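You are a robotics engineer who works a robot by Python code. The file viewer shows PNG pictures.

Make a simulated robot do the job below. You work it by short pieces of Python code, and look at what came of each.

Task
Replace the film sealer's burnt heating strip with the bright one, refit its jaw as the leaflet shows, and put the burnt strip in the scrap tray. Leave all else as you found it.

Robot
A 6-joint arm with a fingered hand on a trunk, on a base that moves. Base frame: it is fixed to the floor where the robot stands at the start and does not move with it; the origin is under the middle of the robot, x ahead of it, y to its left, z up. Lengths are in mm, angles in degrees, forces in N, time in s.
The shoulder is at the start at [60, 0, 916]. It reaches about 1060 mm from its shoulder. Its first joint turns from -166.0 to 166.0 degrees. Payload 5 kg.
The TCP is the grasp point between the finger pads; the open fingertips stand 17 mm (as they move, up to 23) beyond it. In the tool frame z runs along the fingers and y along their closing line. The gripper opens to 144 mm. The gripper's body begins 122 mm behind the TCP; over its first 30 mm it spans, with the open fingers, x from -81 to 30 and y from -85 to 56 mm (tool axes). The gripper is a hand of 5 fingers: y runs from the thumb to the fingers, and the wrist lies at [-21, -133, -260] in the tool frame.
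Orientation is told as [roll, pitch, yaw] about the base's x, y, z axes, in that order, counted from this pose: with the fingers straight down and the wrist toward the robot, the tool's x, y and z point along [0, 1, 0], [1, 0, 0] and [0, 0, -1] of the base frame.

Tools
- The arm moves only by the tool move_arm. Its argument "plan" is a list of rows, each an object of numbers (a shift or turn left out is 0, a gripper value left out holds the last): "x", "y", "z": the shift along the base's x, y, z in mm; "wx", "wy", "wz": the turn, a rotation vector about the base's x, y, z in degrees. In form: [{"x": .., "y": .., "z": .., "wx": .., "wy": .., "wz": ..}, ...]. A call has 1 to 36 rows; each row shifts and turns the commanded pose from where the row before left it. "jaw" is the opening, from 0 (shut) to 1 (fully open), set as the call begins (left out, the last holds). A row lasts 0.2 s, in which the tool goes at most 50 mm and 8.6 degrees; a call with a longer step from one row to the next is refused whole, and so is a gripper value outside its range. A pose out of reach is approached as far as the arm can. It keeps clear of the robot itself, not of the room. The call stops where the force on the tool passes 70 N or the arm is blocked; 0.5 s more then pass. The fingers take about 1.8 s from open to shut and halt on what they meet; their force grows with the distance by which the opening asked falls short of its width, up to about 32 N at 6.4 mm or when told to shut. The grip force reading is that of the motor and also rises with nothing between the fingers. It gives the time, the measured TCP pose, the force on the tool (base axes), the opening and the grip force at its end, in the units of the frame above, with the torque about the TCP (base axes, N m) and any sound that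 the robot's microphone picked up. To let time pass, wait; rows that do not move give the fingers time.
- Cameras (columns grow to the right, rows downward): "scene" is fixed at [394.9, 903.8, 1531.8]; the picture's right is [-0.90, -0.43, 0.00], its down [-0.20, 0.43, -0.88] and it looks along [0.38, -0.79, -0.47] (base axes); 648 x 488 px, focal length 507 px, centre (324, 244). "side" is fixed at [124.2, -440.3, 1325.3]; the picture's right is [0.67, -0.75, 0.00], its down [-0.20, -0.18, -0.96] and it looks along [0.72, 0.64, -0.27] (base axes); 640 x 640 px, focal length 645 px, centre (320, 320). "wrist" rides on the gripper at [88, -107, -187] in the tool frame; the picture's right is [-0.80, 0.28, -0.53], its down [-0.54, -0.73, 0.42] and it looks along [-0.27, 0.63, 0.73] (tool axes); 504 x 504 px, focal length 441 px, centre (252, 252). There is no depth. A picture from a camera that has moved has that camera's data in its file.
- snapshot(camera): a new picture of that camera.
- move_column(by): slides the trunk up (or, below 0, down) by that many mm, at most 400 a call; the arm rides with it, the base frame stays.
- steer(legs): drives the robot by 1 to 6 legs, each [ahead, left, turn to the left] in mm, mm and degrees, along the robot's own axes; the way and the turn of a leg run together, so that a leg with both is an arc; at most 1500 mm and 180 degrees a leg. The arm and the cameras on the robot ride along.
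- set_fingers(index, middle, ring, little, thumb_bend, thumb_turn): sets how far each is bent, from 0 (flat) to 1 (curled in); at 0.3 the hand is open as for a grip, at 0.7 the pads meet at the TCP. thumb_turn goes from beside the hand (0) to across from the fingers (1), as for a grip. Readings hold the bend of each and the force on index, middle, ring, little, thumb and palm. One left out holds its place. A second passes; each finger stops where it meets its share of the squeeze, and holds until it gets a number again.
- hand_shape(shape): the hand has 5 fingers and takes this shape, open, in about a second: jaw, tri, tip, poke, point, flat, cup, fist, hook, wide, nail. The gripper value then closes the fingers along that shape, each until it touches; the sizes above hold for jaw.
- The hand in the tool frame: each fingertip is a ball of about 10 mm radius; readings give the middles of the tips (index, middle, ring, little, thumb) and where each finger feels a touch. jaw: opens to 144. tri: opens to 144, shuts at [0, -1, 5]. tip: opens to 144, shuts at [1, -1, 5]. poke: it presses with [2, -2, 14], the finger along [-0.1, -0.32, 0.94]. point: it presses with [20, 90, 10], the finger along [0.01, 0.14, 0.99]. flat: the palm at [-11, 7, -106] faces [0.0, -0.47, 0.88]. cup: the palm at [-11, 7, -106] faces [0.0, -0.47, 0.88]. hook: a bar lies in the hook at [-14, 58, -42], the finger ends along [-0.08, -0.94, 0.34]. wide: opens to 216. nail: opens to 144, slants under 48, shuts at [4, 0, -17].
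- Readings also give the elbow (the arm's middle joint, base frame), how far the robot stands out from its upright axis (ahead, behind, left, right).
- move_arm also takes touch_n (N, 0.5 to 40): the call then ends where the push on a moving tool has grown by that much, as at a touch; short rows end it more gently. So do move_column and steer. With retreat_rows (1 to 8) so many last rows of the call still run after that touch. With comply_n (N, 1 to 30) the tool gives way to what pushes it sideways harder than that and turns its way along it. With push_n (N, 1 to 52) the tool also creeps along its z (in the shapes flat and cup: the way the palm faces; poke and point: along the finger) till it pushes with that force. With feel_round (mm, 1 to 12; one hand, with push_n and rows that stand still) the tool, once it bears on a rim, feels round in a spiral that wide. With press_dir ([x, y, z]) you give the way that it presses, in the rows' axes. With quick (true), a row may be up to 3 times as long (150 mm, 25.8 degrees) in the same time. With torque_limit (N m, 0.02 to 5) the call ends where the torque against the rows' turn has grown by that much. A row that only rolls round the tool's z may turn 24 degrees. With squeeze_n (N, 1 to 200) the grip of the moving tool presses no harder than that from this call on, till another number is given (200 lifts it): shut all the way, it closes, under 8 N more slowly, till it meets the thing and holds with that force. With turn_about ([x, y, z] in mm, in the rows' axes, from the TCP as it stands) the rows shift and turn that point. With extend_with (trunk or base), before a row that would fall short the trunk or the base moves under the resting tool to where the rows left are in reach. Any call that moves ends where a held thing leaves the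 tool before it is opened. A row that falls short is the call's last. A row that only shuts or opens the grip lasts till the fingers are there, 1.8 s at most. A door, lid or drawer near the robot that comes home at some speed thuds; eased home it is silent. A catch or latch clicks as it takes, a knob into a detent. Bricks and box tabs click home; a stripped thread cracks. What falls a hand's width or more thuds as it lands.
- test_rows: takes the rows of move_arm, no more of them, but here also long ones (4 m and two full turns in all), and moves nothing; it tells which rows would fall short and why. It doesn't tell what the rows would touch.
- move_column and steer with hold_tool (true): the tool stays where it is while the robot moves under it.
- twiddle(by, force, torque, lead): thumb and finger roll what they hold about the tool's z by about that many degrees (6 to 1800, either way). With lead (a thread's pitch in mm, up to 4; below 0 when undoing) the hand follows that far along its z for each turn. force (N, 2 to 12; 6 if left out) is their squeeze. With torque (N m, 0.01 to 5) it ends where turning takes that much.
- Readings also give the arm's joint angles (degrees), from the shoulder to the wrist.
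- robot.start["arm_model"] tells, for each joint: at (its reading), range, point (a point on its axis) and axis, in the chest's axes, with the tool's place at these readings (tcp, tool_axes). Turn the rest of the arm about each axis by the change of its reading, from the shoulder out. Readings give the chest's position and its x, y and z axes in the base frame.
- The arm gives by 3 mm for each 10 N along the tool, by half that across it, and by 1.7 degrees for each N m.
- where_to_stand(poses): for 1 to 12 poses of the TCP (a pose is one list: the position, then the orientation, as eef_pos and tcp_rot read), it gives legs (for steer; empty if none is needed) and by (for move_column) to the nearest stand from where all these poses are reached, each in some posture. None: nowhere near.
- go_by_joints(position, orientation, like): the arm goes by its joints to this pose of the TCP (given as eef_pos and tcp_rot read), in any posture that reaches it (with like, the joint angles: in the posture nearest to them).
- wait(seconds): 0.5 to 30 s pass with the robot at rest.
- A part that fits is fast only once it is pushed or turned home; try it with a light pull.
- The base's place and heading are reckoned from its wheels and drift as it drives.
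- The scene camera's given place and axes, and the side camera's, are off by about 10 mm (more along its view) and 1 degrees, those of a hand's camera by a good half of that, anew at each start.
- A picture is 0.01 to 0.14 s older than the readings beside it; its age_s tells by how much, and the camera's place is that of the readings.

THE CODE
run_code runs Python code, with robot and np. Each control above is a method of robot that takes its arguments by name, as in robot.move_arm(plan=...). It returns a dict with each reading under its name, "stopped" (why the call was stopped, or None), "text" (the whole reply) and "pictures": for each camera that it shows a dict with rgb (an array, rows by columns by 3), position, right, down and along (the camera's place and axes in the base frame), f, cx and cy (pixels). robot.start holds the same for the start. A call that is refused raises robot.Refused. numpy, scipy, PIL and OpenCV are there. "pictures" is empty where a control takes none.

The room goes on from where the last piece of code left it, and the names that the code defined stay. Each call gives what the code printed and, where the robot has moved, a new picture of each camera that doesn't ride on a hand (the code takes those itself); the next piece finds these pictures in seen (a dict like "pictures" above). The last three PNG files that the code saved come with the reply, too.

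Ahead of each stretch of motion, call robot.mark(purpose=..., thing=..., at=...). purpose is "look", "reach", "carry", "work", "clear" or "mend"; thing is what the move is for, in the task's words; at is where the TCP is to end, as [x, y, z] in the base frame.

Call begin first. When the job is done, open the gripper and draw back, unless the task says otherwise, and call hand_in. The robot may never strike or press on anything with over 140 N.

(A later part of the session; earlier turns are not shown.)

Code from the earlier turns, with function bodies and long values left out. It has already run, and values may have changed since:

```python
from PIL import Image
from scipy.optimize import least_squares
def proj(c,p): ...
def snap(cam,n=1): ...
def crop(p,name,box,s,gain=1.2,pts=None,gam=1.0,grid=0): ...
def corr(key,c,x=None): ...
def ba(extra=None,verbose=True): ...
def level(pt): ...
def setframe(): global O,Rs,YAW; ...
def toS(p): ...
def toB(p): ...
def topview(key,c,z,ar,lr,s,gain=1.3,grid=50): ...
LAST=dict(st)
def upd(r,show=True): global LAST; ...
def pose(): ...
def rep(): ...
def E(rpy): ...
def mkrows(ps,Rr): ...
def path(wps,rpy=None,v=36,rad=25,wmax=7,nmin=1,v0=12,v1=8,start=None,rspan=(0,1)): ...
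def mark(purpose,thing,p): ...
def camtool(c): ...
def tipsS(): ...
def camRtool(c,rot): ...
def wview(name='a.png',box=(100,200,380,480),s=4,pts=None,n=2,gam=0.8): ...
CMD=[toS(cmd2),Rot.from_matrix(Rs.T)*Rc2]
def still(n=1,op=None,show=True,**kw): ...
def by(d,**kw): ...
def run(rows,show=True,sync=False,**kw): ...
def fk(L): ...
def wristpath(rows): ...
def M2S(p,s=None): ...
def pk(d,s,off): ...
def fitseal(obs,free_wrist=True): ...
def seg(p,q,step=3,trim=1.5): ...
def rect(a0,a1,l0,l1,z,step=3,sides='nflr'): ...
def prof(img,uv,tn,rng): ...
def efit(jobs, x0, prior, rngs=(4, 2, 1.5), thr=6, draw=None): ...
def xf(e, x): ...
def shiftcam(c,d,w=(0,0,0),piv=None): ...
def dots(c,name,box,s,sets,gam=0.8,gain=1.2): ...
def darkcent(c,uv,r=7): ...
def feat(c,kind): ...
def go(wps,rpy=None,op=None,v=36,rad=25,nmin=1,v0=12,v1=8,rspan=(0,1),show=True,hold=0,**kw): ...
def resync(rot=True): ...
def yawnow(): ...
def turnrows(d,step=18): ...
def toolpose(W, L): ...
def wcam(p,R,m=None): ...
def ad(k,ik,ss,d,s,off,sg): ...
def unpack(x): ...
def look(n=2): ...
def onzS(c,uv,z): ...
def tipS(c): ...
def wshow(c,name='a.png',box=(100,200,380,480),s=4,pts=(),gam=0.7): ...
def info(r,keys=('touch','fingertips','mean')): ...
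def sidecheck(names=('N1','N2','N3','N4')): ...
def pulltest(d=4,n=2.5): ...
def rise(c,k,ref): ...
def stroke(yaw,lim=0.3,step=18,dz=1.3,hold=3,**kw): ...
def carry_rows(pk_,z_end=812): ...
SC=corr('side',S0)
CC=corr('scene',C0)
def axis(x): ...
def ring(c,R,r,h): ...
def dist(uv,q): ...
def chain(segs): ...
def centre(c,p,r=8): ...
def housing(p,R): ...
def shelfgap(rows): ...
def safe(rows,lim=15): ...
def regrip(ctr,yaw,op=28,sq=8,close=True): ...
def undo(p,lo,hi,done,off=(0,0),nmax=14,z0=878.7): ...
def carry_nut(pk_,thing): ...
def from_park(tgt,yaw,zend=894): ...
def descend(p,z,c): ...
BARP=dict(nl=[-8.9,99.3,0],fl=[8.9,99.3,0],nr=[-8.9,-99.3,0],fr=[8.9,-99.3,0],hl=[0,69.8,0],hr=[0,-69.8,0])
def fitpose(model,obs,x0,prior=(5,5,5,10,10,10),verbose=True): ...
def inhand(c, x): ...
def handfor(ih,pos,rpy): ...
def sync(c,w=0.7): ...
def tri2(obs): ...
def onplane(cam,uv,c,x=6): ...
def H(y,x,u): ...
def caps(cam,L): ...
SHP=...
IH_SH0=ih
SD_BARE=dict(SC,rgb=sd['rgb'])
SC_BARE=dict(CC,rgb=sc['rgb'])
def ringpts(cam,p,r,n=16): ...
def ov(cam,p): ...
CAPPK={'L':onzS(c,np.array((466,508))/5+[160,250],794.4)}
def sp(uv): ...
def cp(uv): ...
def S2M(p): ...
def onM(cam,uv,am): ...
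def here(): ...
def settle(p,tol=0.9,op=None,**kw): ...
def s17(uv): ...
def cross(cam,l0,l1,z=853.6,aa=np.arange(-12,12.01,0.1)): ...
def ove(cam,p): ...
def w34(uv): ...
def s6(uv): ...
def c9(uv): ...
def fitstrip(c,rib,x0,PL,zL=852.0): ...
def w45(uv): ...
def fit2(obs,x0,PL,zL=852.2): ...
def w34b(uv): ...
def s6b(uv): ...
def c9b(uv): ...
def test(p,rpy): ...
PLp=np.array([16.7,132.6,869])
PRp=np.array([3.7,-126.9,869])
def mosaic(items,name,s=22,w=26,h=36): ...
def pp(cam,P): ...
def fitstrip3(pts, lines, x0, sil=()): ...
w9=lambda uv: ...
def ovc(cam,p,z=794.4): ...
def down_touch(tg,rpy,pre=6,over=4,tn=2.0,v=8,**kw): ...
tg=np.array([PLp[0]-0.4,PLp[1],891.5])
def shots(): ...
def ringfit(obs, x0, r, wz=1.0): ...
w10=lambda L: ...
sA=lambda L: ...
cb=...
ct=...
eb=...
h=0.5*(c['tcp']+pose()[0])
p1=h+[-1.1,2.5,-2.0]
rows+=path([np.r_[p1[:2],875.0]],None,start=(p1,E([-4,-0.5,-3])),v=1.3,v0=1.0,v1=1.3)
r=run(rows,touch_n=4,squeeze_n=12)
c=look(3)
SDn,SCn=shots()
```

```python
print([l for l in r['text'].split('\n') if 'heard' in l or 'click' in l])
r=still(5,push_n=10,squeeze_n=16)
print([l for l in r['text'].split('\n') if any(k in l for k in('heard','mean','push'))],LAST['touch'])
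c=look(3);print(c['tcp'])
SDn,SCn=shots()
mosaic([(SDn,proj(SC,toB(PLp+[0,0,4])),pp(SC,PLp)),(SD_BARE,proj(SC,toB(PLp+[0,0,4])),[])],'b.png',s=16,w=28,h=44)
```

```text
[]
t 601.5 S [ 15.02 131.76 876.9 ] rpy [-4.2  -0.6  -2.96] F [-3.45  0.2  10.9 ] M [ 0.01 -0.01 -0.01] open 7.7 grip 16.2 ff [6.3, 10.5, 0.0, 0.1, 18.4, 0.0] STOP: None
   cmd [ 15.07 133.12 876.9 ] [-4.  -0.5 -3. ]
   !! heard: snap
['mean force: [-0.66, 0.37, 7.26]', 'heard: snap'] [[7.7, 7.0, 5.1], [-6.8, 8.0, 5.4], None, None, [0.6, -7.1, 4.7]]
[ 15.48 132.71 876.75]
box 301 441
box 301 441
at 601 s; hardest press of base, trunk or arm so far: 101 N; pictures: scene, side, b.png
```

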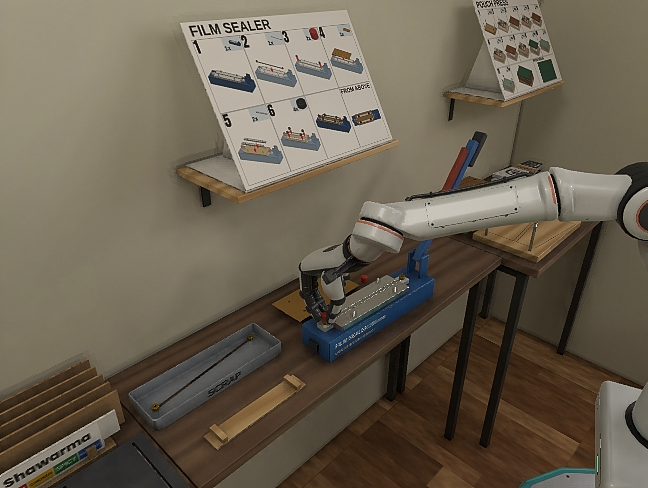

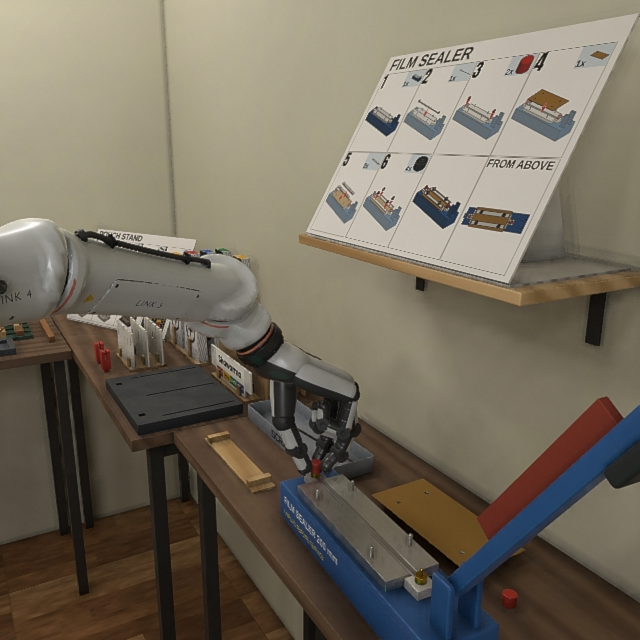

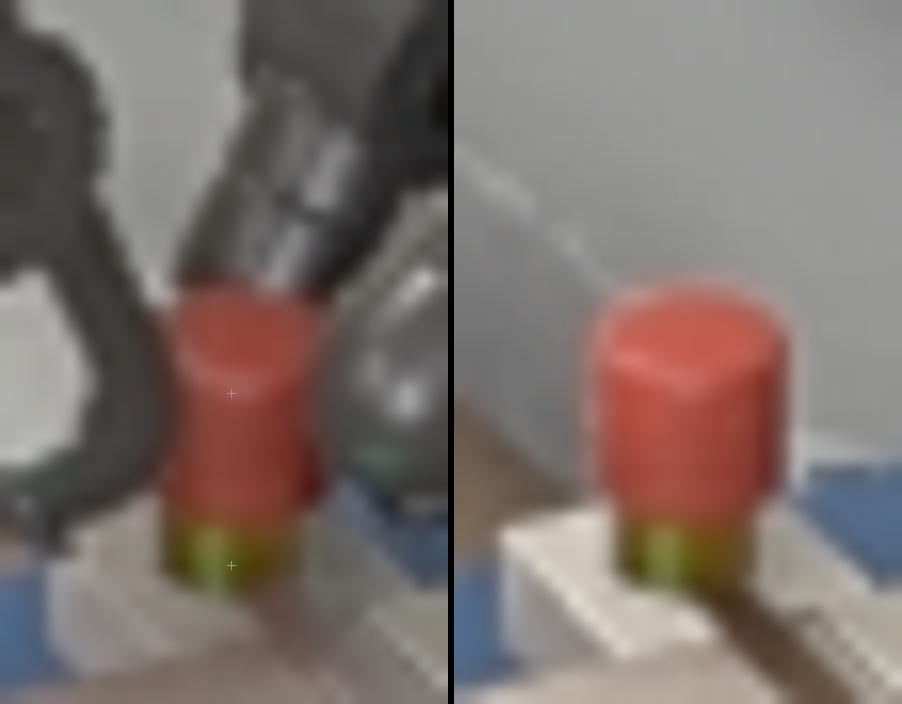

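```python
mark('clear','left red cap',[15.5,133,900])
run([dict(z=2.0),dict(x=0),dict(x=0)],jaw=24/144)
c=look(1);CMD[0]=0.5*(c['tcp']+pose()[0]);print(CMD[0])
K=CAPPK['R'];tg=np.array([K[0]-1.5,K[1]+1.5,798.5])
mark('reach','right red cap',tg)
rows=chain([([CMD[0]+[0,0,26],[100,-60,900],[124,-130,880],[tg[0],tg[1],850],tg+[0,0,26]],[-5,0,-3],dict(v=36,v0=6,v1=5,rad=20,rspan=(0.1,0.7)))])+[dict(x=0)]
print(len(rows),shelfgap(rows).min())
run(safe(rows),jaw=24/144)
c=look(3);print(c['tcp'])
crop(c,'a.png',(160,270,340,450),5,gam=0.7,pts=ovc(c,K))
SDn,SCn=shots()
mosaic([(SDn,proj(SC,toB(PLp+[0,0,-4])),[]),(SD_BARE,proj(SC,toB(PLp+[0,0,-4])),[]),(SCn,proj(CC,toB(PLp+[0,0,-4])),[]),(SC_BARE,proj(CC,toB(PLp+[0,0,-4])),[])],'b.png',s=12,w=28,h=36)
```

```text
t 602.5 S [ 16.16 132.46 873.2 ] rpy [-4.3  -0.4  -2.96] F [0.94 0.64 0.5 ] M [0.04 0.   0.01] open 23.0 grip 0.1 ff [0.0, 0.1, 0.0, 0.0, 0.0, 0.0] STOP: None
   cmd [ 15.07 133.12 878.9 ] [-4.  -0.5 -3. ]
[ 16.1  132.69 873.27]
17 34.07769421102876
t 606.7 S [ 132.78 -138.81  824.7 ] rpy [-4.9  -0.3  -3.06] F [ 0.77 -1.01 -0.1 ] M [ 0.04  0.01 -0.02] open 22.5 grip 0.1 ff [0.0, 0.0, 0.1, 0.0, 0.0, 0.1] STOP: None
   cmd [ 133.11 -139.18  824.5 ] [-5.  0. -3.]
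[ 132.05 -138.37  823.88]
box 301 450
box 301 450
box 311 300
box 311 300
at 607 s; hardest press of base, trunk or arm so far: 101 N; pictures: scene, side, a.png, b.png
```

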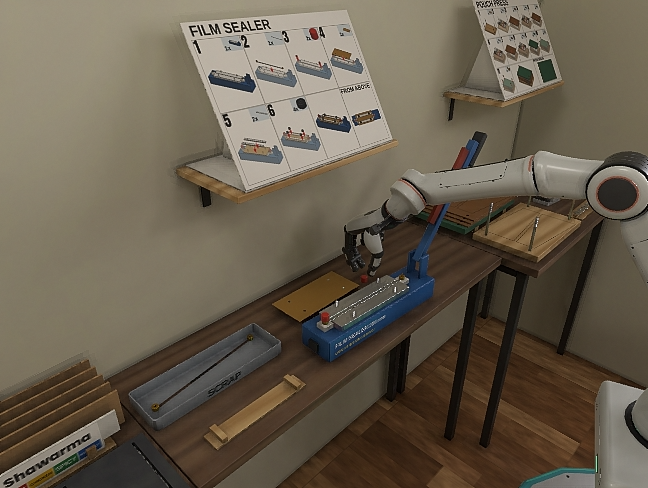

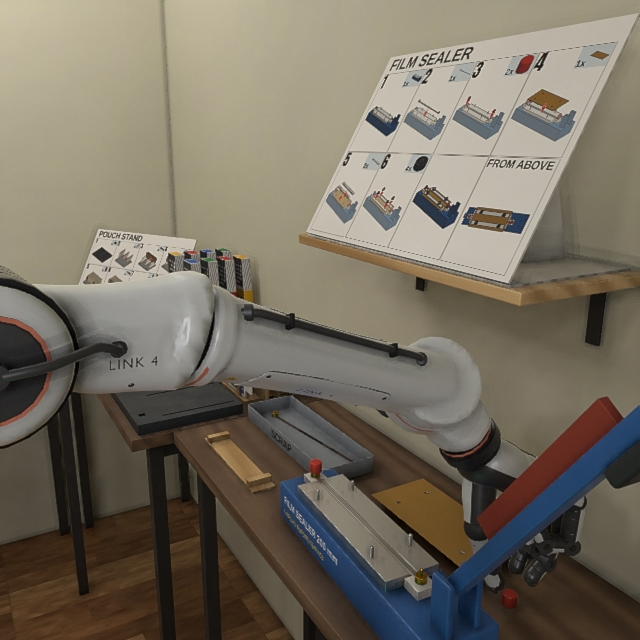

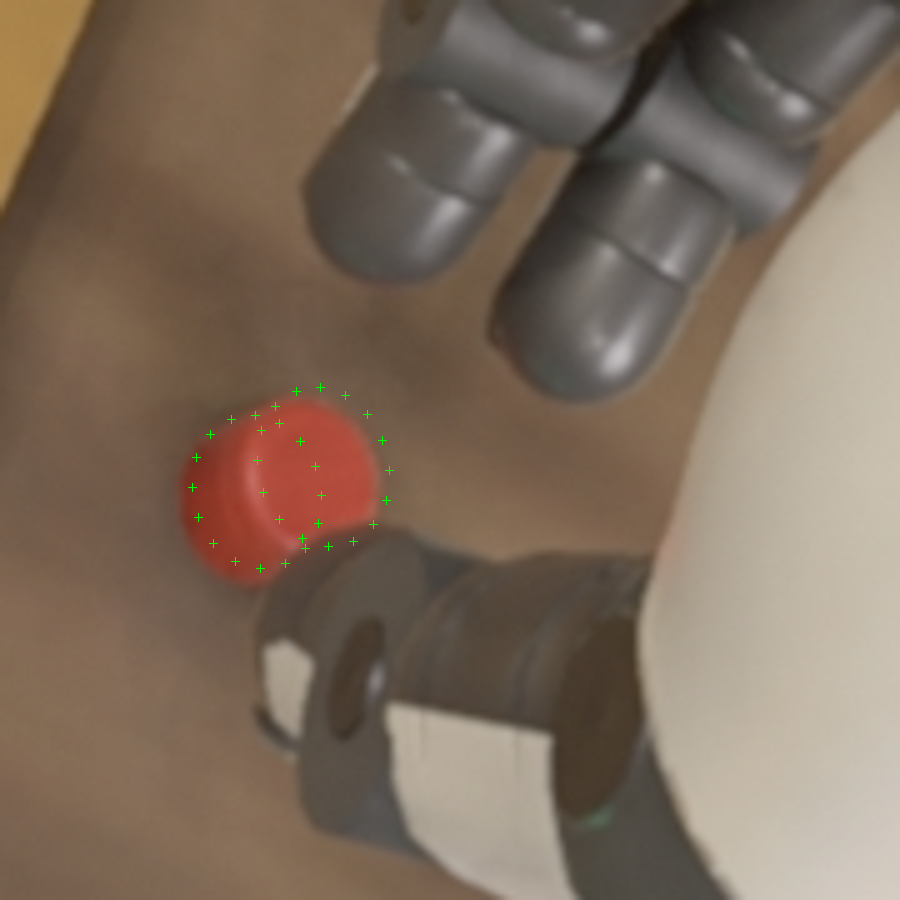

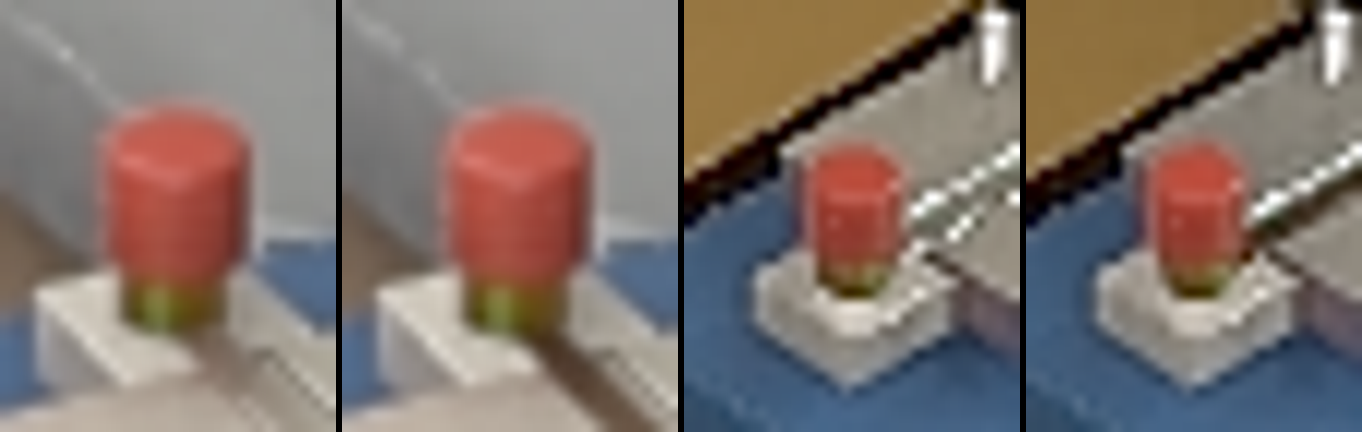

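```python
K=onzS(c,np.array((310,477))/5+[160,270],794.4);print(K)
sync(c,0.6)
tg=np.array([K[0]-0.5,K[1]+0.2,798.3])
down_touch(tg,[-5,0,-3],jaw=20/144)
c=look(2);wshow(c,'a.png',(160,250,340,430),4,pts=[K]);print(c['tcp'])
assert LAST['stopped'] and c['tcp'][2]<800.5 and np.abs(c['tcp'][:2]-tg[:2]).max()<3
still(2,op=0,squeeze_n=10);print(LAST['touch'])
c=look(1);sync(c,0.6)
tg=np.array([PRp[0]-0.4,PRp[1]+1.5,891.5])
mark('carry','right red cap',[tg[0],tg[1],877.5])
rows=chain([([CMD[0]+[0,0,45],[120,-134,888],[tg[0]+14,tg[1],902],tg],[-5,0,-3],dict(v=30,v0=4,v1=4,rad=20))])+[dict(x=0)]
print(len(rows),shelfgap(rows).min())
run(safe(rows),squeeze_n=10)
c=look(3);print(c['tcp'],LAST['touch'])
SDn,SCn=shots()
crop(c,'b.png',(190,300,290,400),10,gam=0.7,pts=pp(c,PRp))
mosaic([(SDn,proj(SC,toB(PRp+[0,0,4])),pp(SC,PRp)),(SCn,proj(CC,toB(PRp+[0,0,4])),pp(CC,PRp))],'c.png',s=20,w=28,h=48)
```

```text
[ 132.6  -139.33  794.4 ]
t 609.4 S [ 132.38 -140.75  799.6 ] rpy [-5.5   0.2  -2.86] F [ 0.26 -0.44  0.3 ] M [-0.01  0.03  0.  ] open 20.5 grip 0.0 ff [0.1, 0.0, 0.0, 0.0, 0.0, 0.0] STOP: stopped in row 11: the force on the tool changed by as much as was asked; the commanded pose now lies on the row's line, as far along as the tool got
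   cmd [ 132.1  -139.13  799.6 ] [-5.  0. -3.]
[ 132.37 -140.39  799.43]
t 610.9 S [ 131.75 -140.43  799.9 ] rpy [-5.5   0.2  -2.86] F [0.28 0.1  0.4 ] M [-0.05 -0.02 -0.02] open 7.1 grip 10.2 ff [4.6, 4.8, 0.0, 0.1, 9.2, 0.0] STOP: None
   cmd [ 132.1  -139.13  799.6 ] [-5.  0. -3.]
[[7.5, 8.8, 6.5], [-6.3, 8.0, 5.9], None, None, [0.7, -6.5, 5.2]]
15 35.32708278804464
t 614.2 S [   3.7  -125.58  891.1 ] rpy [-5.1   0.1  -2.96] F [-0.2   0.88  0.4 ] M [0.01 0.01 0.01] open 6.6 grip 9.7 ff [4.7, 5.1, 0.1, 0.0, 8.9, 0.0] STOP: None
   cmd [   3.3 -125.4  891.5] [-5.  0. -3.]
[   3.65 -124.28  890.99] [[8.0, 9.2, 5.8], [-6.8, 8.1, 6.9], None, None, [1.3, -6.3, 6.4]]
box 407 541
box 388 247
at 614 s; hardest press of base, trunk or arm so far: 101 N; pictures: scene, side, a.png, b.png, c.png
```

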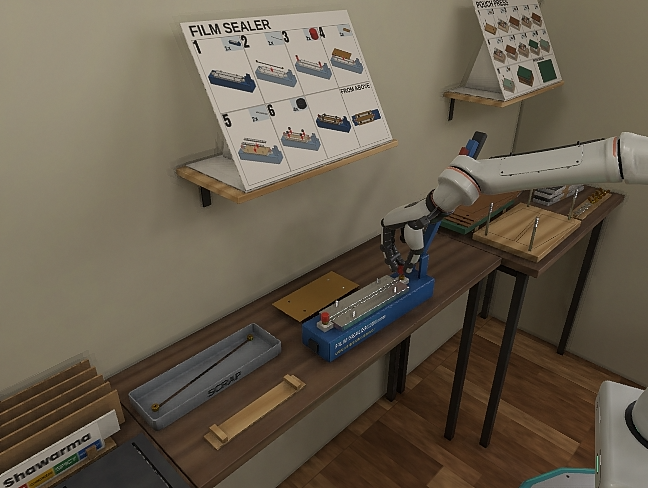

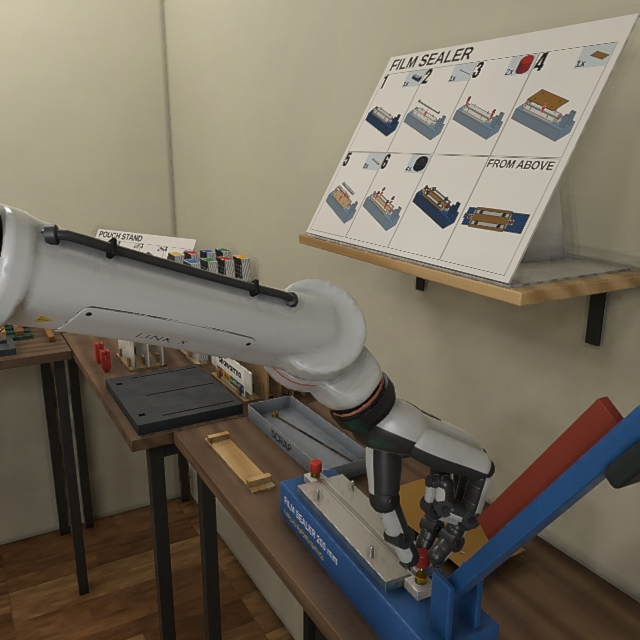

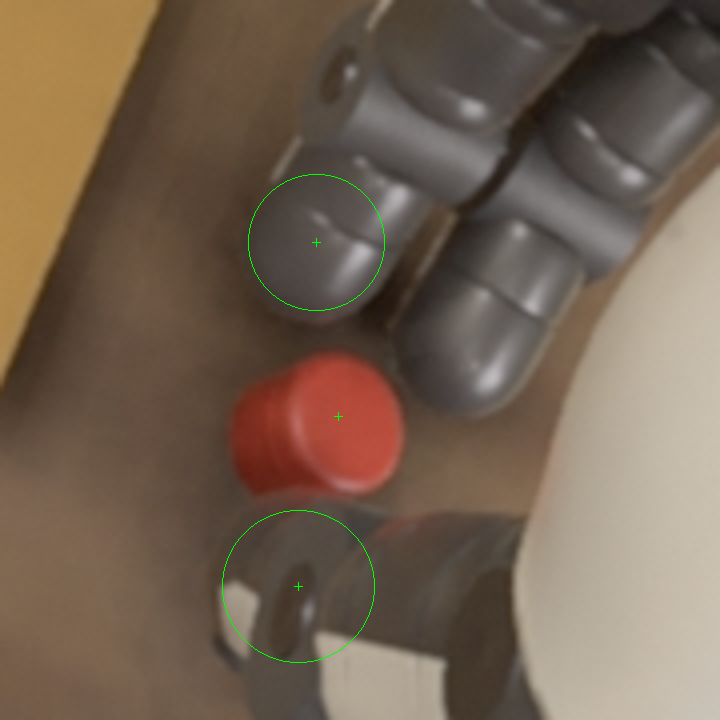

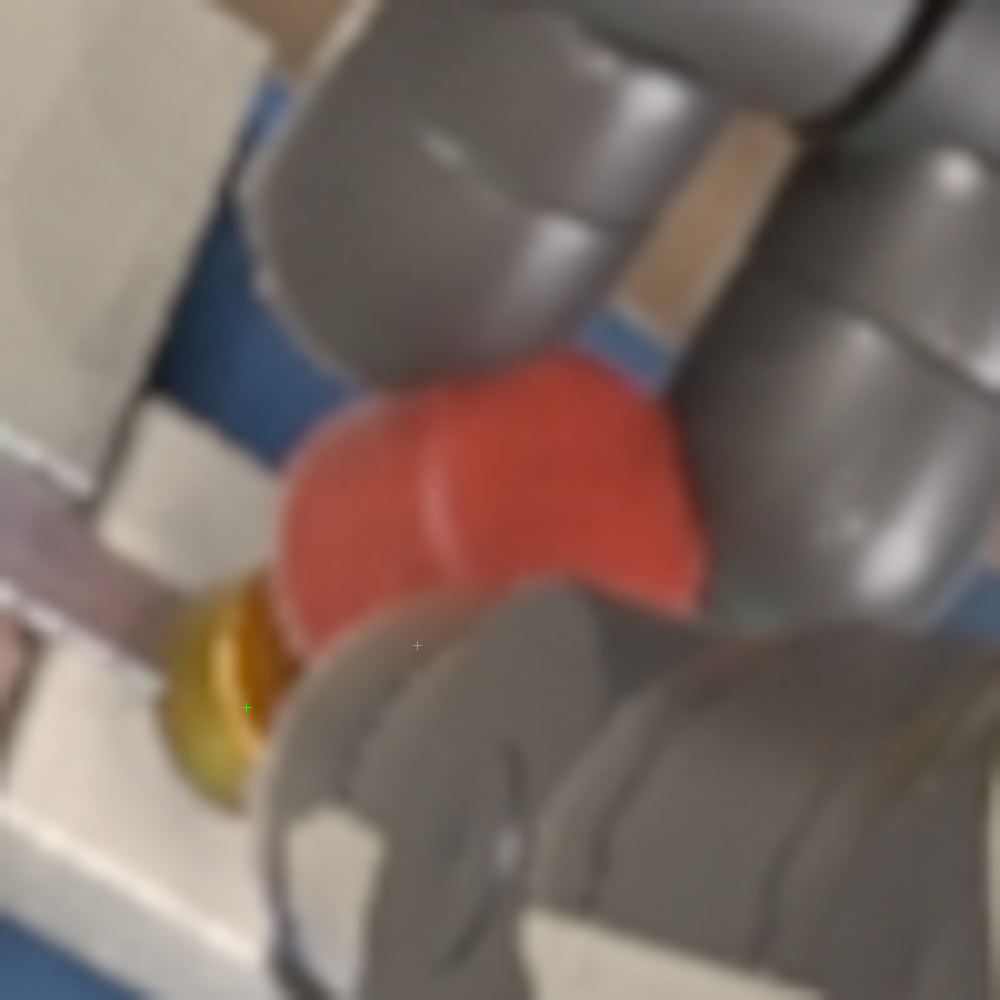

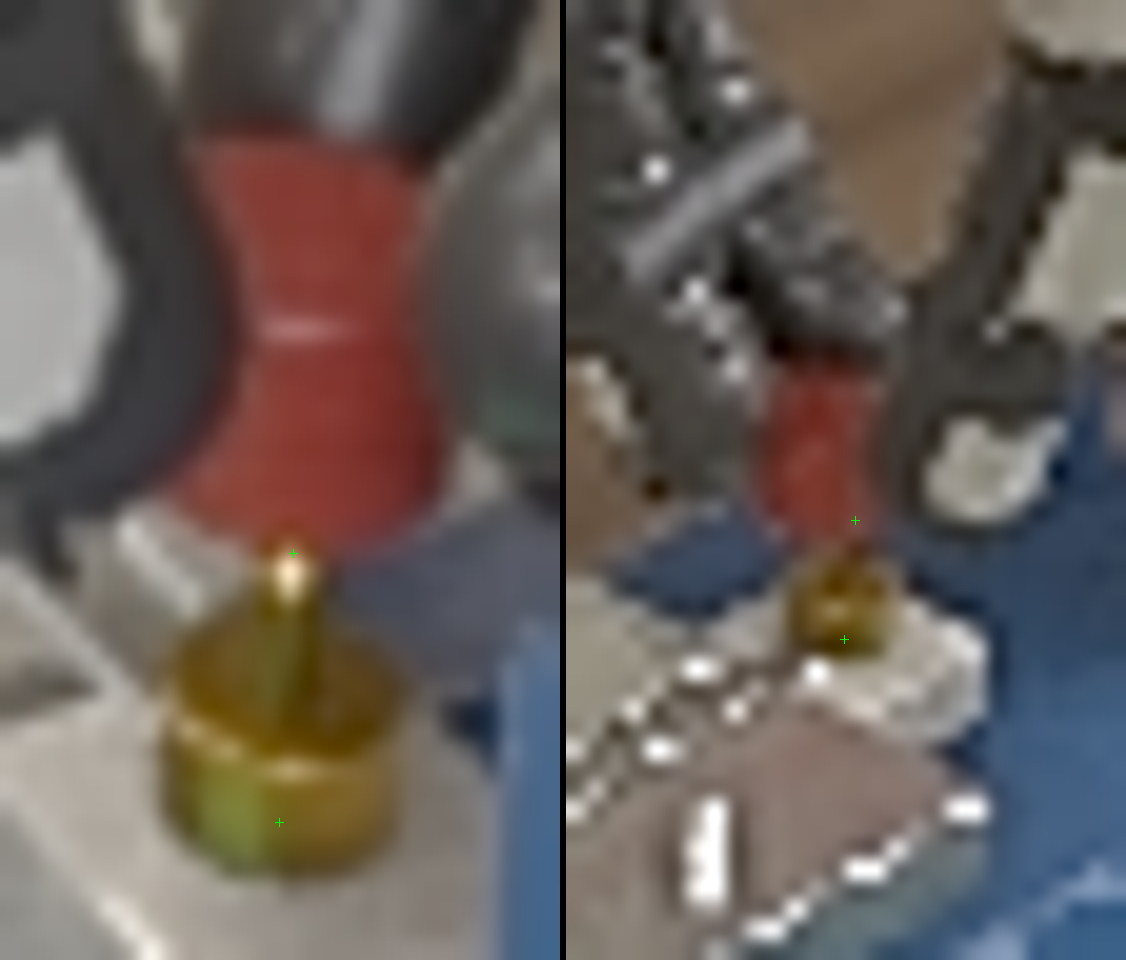

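```python
sB=lambda L:[np.array(u)/20+[407,541] for u in L]
cb=ringfit([(c,w10([(275,560),(285,490),(320,430),(295,650)]),1),(SDn,sB([(165,495),(230,545),(300,562),(385,540),(443,470)]),1)],[4.5,-125.5,871.8],8.7,wz=0.4);print('cap bottom',cb)
ct=ringfit([(c,w10([(423,480),(450,577),(706,570),(690,612),(570,348)]),1),(SDn,sB([(310,338)]),1)],[4.5,-125.5,cb[0][2]+14],8.5);print('cap top',ct)
eb=ringfit([(c,w10([(162,690),(180,765),(235,810)]),1),(SDn,sB([(163,790),(280,880),(398,800)]),1)],[3.7,-126.9,851.7],6.5);print('eyelet bottom',eb)
```

```text
cap bottom (array([   5.76, -123.42,  872.32]), array([-0.2, -0.2,  0.3,  0.3, -0.5,  0.1,  0.3, -0.2, -0.2,  0.2]))
cap top (array([   5.79, -123.75,  886.32]), array([ 0.8,  0. ,  0.6,  0.2,  0.2,  0.2, -0. ]))
eyelet bottom (array([   4.2 , -127.05,  852.32]), array([-0.4,  0.1, -0. ,  0.4, -0.4, -0.2,  0.6]))
at 614 s; hardest press of base, trunk or arm so far: 101 N; pictures: none, as the robot has not moved
```

```python
mark('work','right red cap',[2.2,-128.2,878])
h=0.5*(c['tcp']+pose()[0]);CMD[0]=0.3*CMD[0]+0.7*h
p1=h+[-1.5,-3.3,-0.7]
rows=path([p1],None,start=tuple(CMD),nmin=2,v0=2,v1=2)
rows+=path([np.r_[p1[:2],875.5]],None,start=(p1,CMD[1]),v=1.3,v0=0.8,v1=1.3)
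r=run(rows,touch_n=4,squeeze_n=12)
c=look(3);print(c['tcp'],LAST['touch'])
SDn,SCn=shots()
crop(c,'a.png',(190,300,290,400),8,gam=0.7,pts=pp(c,PRp))
mosaic([(SDn,proj(SC,toB(PRp+[0,0,4])),pp(SC,PRp)),(SD_BARE,proj(SC,toB(PRp+[0,0,4])),[])],'b.png',s=18,w=28,h=48)
```

```text
t 617.7 S [   2.05 -129.42  879.1 ] rpy [-5.    0.2  -2.96] F [-0.86  0.66  2.1 ] M [0.01 0.   0.04] open 7.1 grip 12.2 ff [7.0, 6.0, 0.1, 0.0, 10.5, 0.1] STOP: stopped in row 14: the force on the tool changed by as much as was asked; the commanded pose now lies on the row's line, as far along as the tool got
   cmd [   2.17 -128.23  879.1 ] [-5.  0. -3.]
[   1.63 -129.1   878.96] [[8.3, 8.5, 7.2], [-6.0, 6.6, 7.0], None, None, [0.2, -6.1, 5.4]]
box 407 541
box 407 541
at 618 s; hardest press of base, trunk or arm so far: 101 N; pictures: scene, side, a.png, b.png
```

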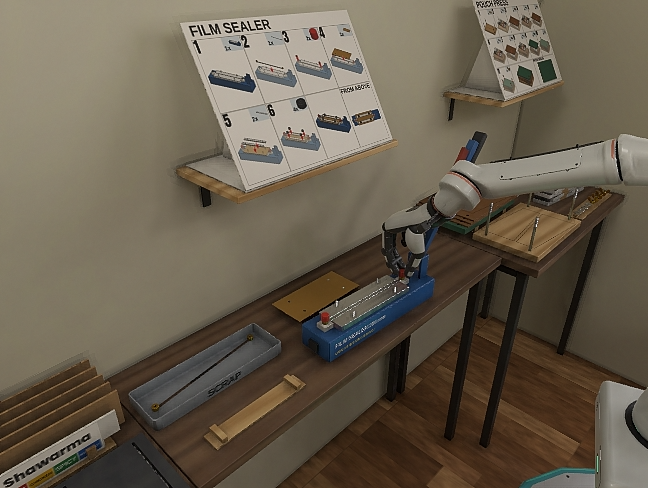

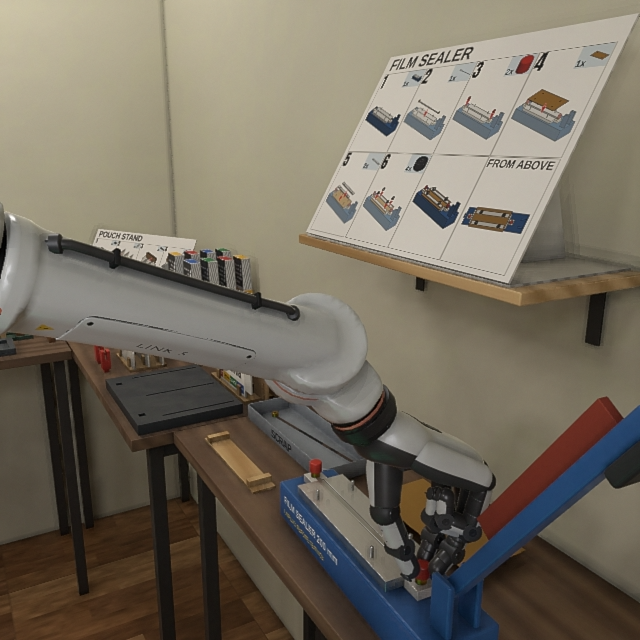

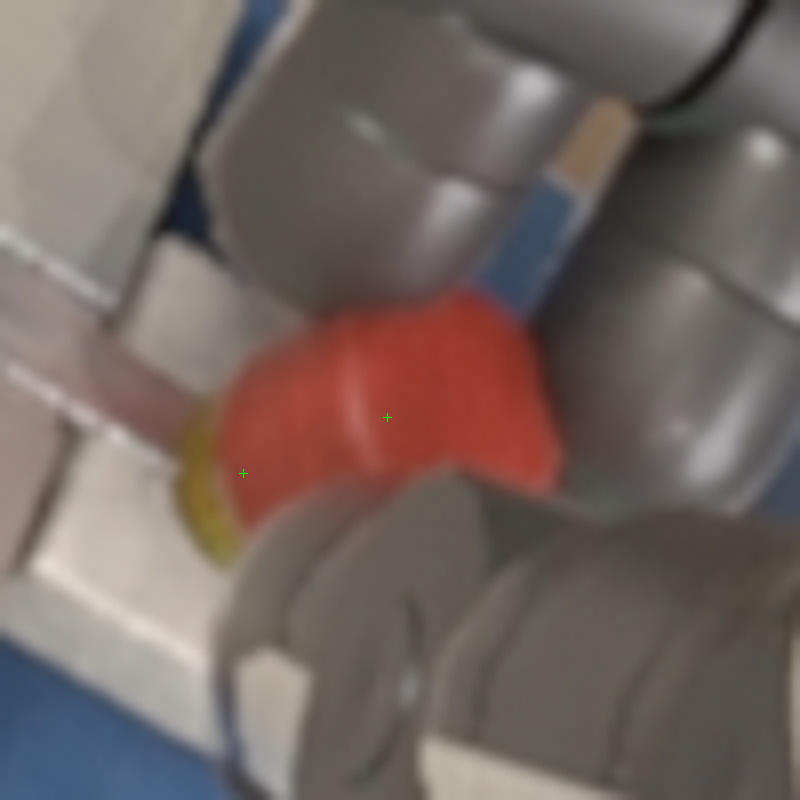

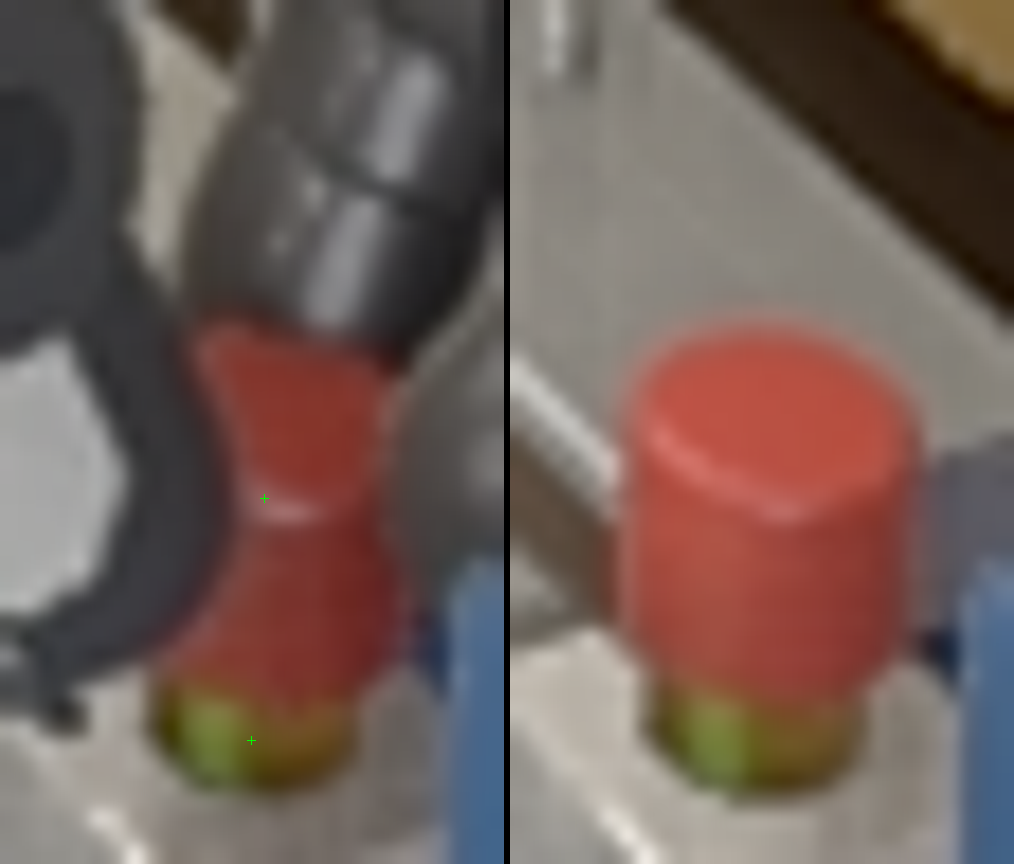

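```python
r=still(5,push_n=10,squeeze_n=16)
print([l for l in r['text'].split('\n') if any(k in l for k in('heard','mean','push'))],LAST['touch'])
c=look(3);print(c['tcp'])
SDn,SCn=shots()
mosaic([(SDn,proj(SC,toB(PRp+[0,0,4])),pp(SC,PRp)),(SD_BARE,proj(SC,toB(PRp+[0,0,4])),[])],'b.png',s=14,w=28,h=48)
```

```text
t 618.9 S [   1.12 -128.25  878.1 ] rpy [-4.9  -0.2  -2.86] F [-2.63  0.9  10.6 ] M [ 0.02 -0.03 -0.01] open 6.8 grip 16.6 ff [8.7, 8.8, 0.1, 0.0, 16.8, 0.0] STOP: None
   cmd [   2.17 -128.23  878.1 ] [-5.  0. -3.]
   !! heard: snap
['mean force: [-0.98, 1.6, 6.93]', 'heard: snap'] [[7.7, 8.2, 5.8], [-6.1, 5.4, 5.1], None, None, [0.5, -6.8, 3.9]]
[   2.05 -127.53  878.66]
box 407 541
box 407 541
at 619 s; hardest press of base, trunk or arm so far: 101 N; pictures: scene, side, b.png
```

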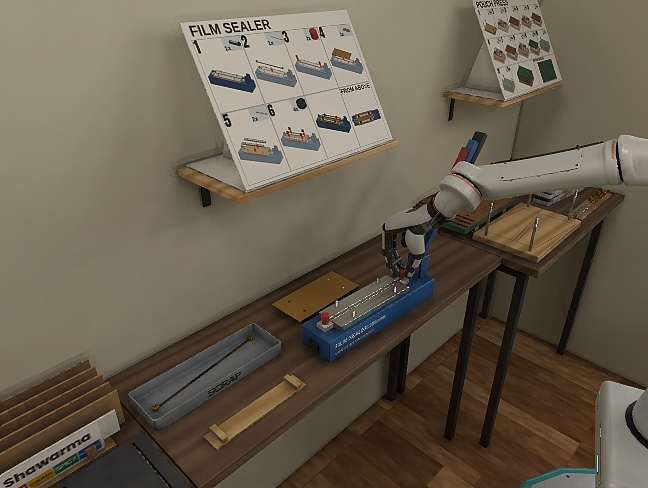

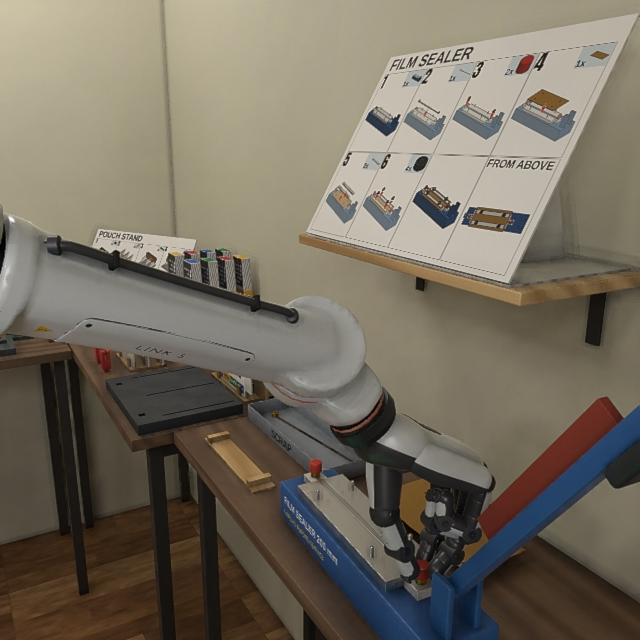

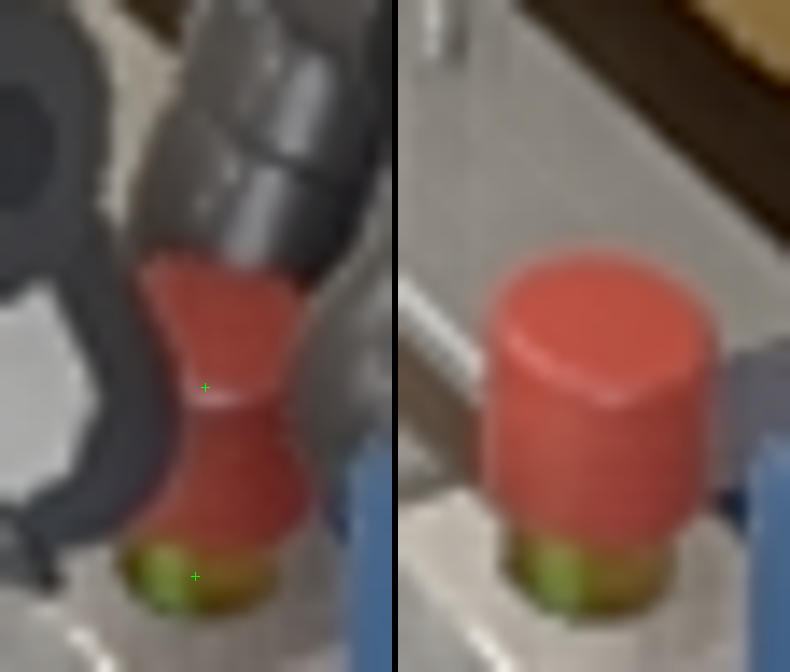

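```python
mark('clear','right red cap',[2.5,-127,900])
run([dict(z=3.0),dict(x=0),dict(x=0)],jaw=24/144)
c=look(1);CMD[0]=0.5*(c['tcp']+pose()[0]);print(CMD[0])
tg=np.array([160.8,15.6,803.6])
mark('reach','cover sheet',tg)
rows=chain([([CMD[0]+[0,2,26],[60,-45,902],[128,12,885],[tg[0],tg[1],836],tg+[0,0,20]],[-1,0.2,-0.1],dict(v=34,v0=7,v1=5,rad=20,rspan=(0.15,0.7)))])+[dict(x=0)]
print(len(rows),shelfgap(rows).min())
run(safe(rows),jaw=113/144)
c=look(3);print(c['tcp'],LAST['fingertips'])
wshow(c,'a.png',(0,100,400,504),2.6,pts=[np.array([159.5,13.7,800.6])+SHP[k] for k in('fl','h1','h2')])
SDn,SCn=shots()
mosaic([(SDn,proj(SC,toB(PRp+[0,0,-4])),[]),(SD_BARE,proj(SC,toB(PRp+[0,0,-4])),[]),(SCn,proj(CC,toB(PRp+[0,0,-4])),[]),(SC_BARE,proj(CC,toB(PRp+[0,0,-4])),[])],'b.png',s=12,w=28,h=36)
crop(SDn,'c.png',(285,445,445,615),6,gam=0.7);SD_NEW=SDn;SC_NEW=SCn
```

```text
t 619.9 S [   2.15 -130.02  875.9 ] rpy [-4.9  -0.1  -2.96] F [ 0.13 -0.06 -0.3 ] M [ 0.    0.   -0.01] open 21.6 grip 0.1 ff [0.0, 0.0, 0.0, 0.0, 0.0, 0.0] STOP: None
   cmd [   2.17 -128.23  881.1 ] [-5.  0. -3.]
[   2.15 -129.85  875.55]
15 19.595214684814493
t 623.1 S [160.03  16.39 822.6 ] rpy [-1.2   0.2  -0.06] F [-0.06 -0.44  0.7 ] M [ 0.02  0.01 -0.03] open 113.1 grip 0.1 ff [0.0, 0.0, 0.0, 0.0, 0.1, 0.0] STOP: None
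   cmd [160.8  15.6 823.6] [-1.   0.2 -0.1]
[159.73  16.8  822.82] [[13.0, 66.0, 5.7], [-12.3, 67.7, 5.3], [-34.9, -9.3, -79.3], [-52.7, -11.8, -88.0], [0.2, -67.2, 4.0]]
box 407 553
box 407 553
box 388 256
box 388 256
at 623 s; hardest press of base, trunk or arm so far: 101 N; pictures: scene, side, a.png, b.png, c.png
```

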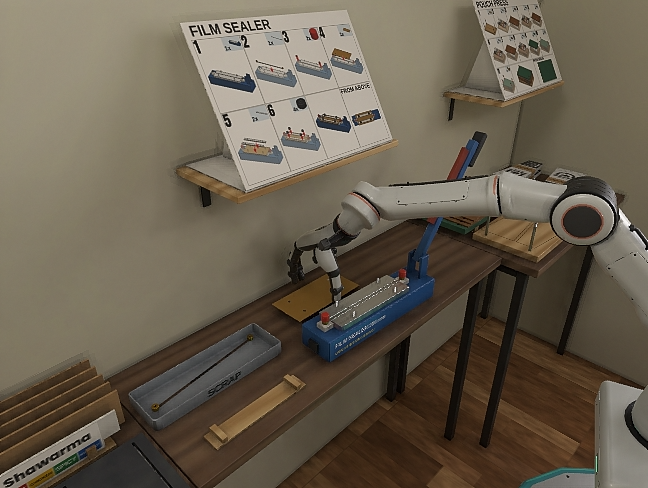

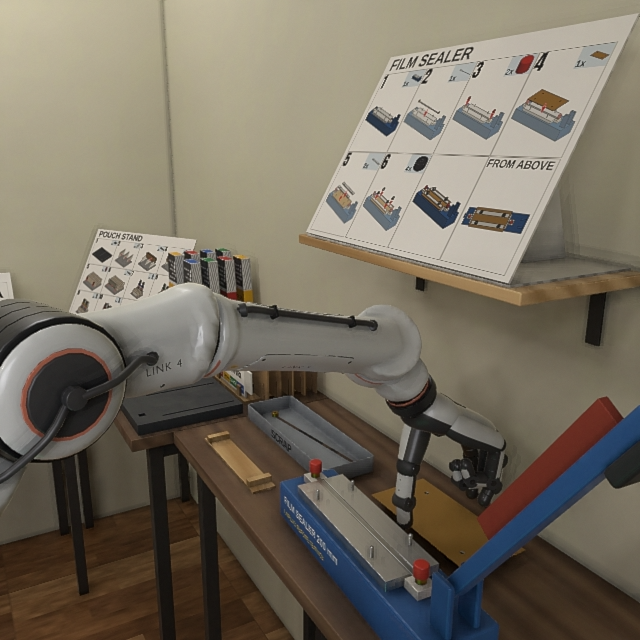

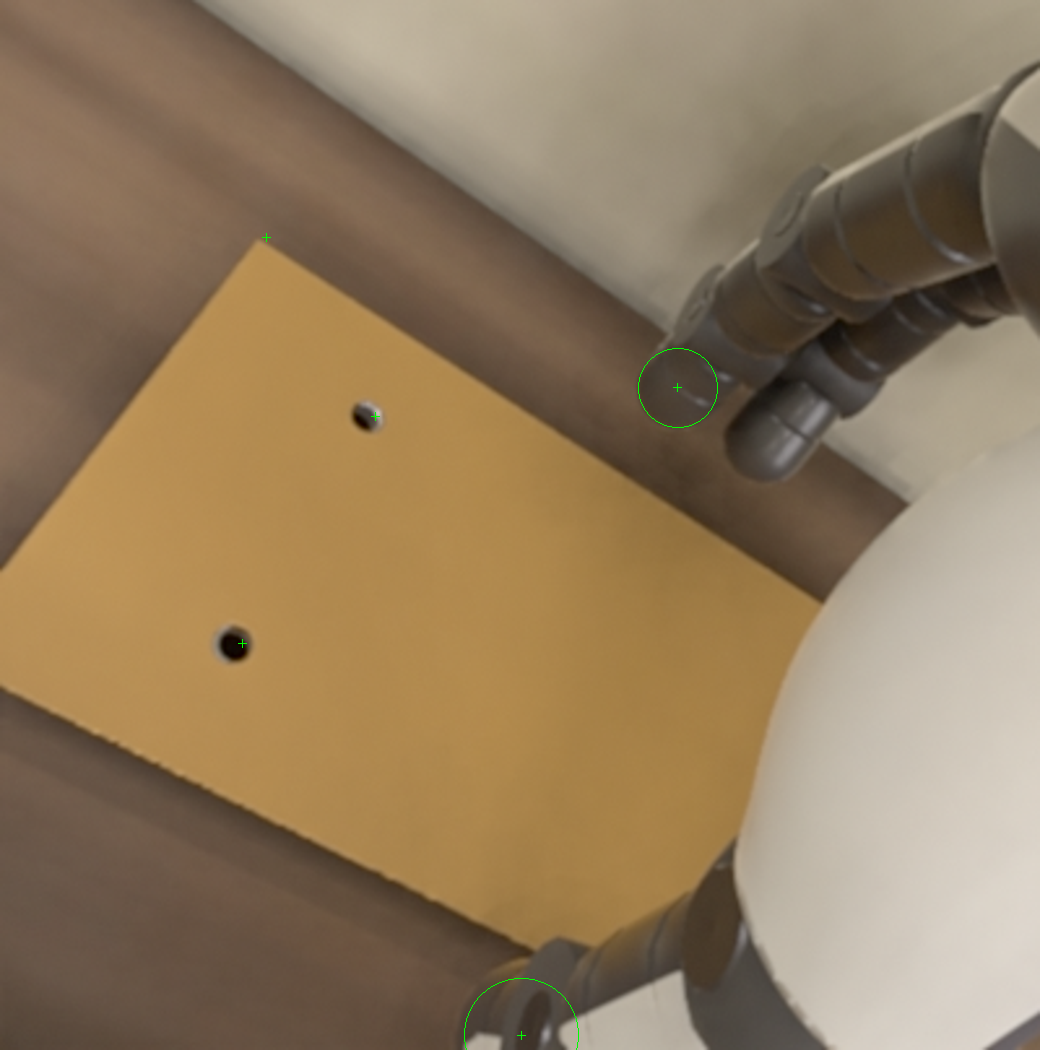

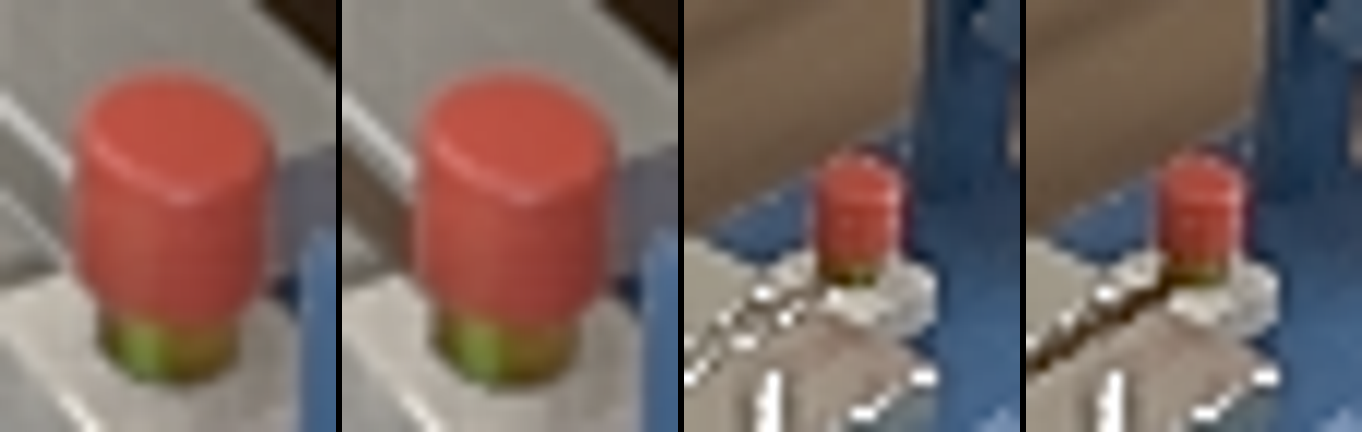

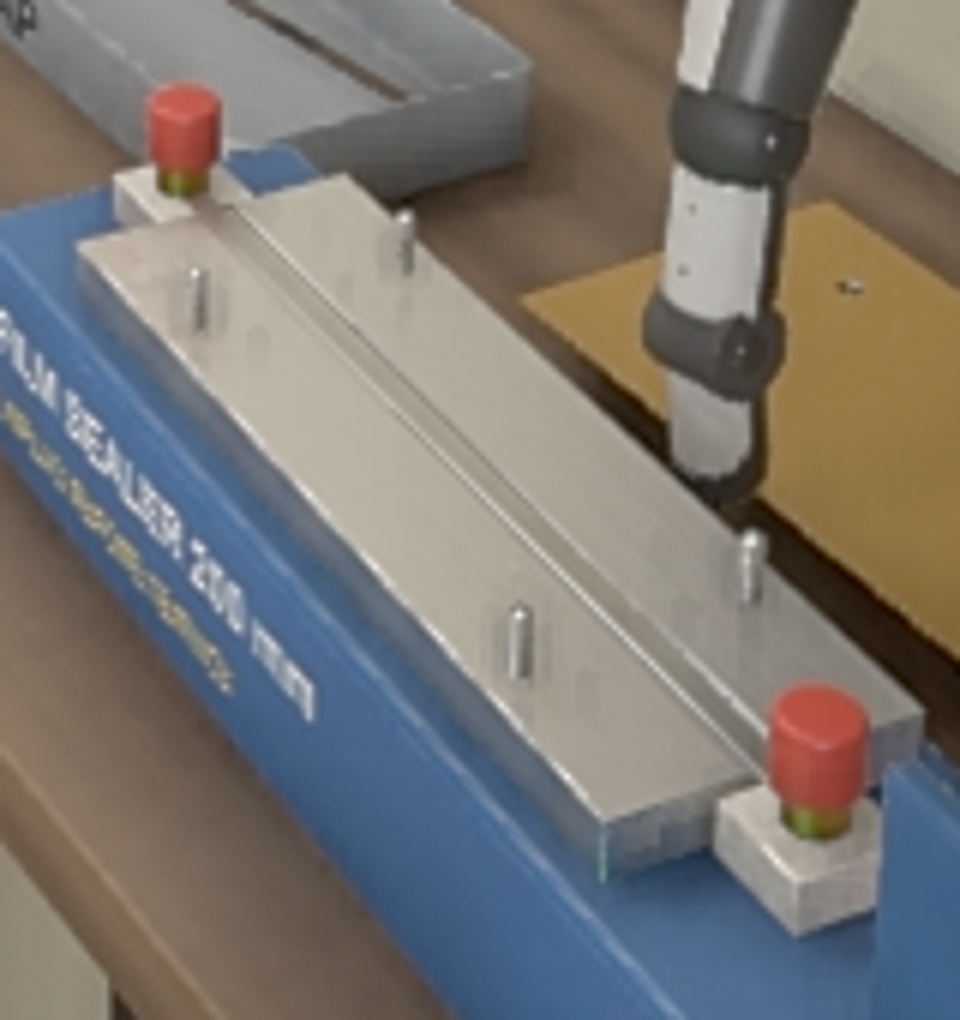

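```python
import inspect
print(SHP,BARP,IH_SH0)
print(here(),CMD)
```

```text
{'fl': [49.9, 107.7, 0], 'nl': [-49.9, 107.7, 0], 'fr': [49.9, -107.7, 0], 'nr': [-49.9, -107.7, 0], 'h1': [-27, 69.8, 0], 'h2': [27, 69.8, 0], 'h3': [-27, -69.8, 0], 'h4': [27, -69.8, 0]} {'nl': [-8.9, 99.3, 0], 'fl': [8.9, 99.3, 0], 'nr': [-8.9, -99.3, 0], 'fr': [8.9, -99.3, 0], 'hl': [0, 69.8, 0], 'hr': [0, -69.8, 0]} (array([-1.73, -1.47, -3.  ]), Rotation.from_matrix(array([[ 1.  , -0.  , -0.  ],
                            [ 0.  ,  1.  , -0.02],
                            [ 0.  ,  0.02,  1.  ]])))
[159.88  16.6  822.71] [array([160.8,  15.6, 823.6]), Rotation.from_matrix(array([[ 1.  ,  0.  ,  0.  ],
                            [-0.  ,  1.  ,  0.02],
                            [-0.  , -0.02,  1.  ]]))]
at 623 s; hardest press of base, trunk or arm so far: 101 N; pictures: none, as the robot has not moved
```

```python
c=look(3)
xs=np.array([158.7,15.0,800.6,0,0,0])
pts=[xs[:3]+E(xs[3:]).apply(v) for v in SHP.values()]
wshow(c,'a.png',(0,0,504,504),2,pts=pts)
sd,sc=shots()
Image.fromarray(sd['rgb'].astype(np.uint8)).save('b.png')
Image.fromarray(sc['rgb'].astype(np.uint8)).save('c.png')
print(tipS(c))
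```

```text
[[225.73  29.57 816.6 ]
 [227.39   4.28 817.52]
 [150.69 -16.41 902.87]
 [148.19 -34.02 911.96]
 [ 92.52  17.02 819.08]]
at 623 s; hardest press of base, trunk or arm so far: 101 N; pictures: a.png, b.png, c.png
```

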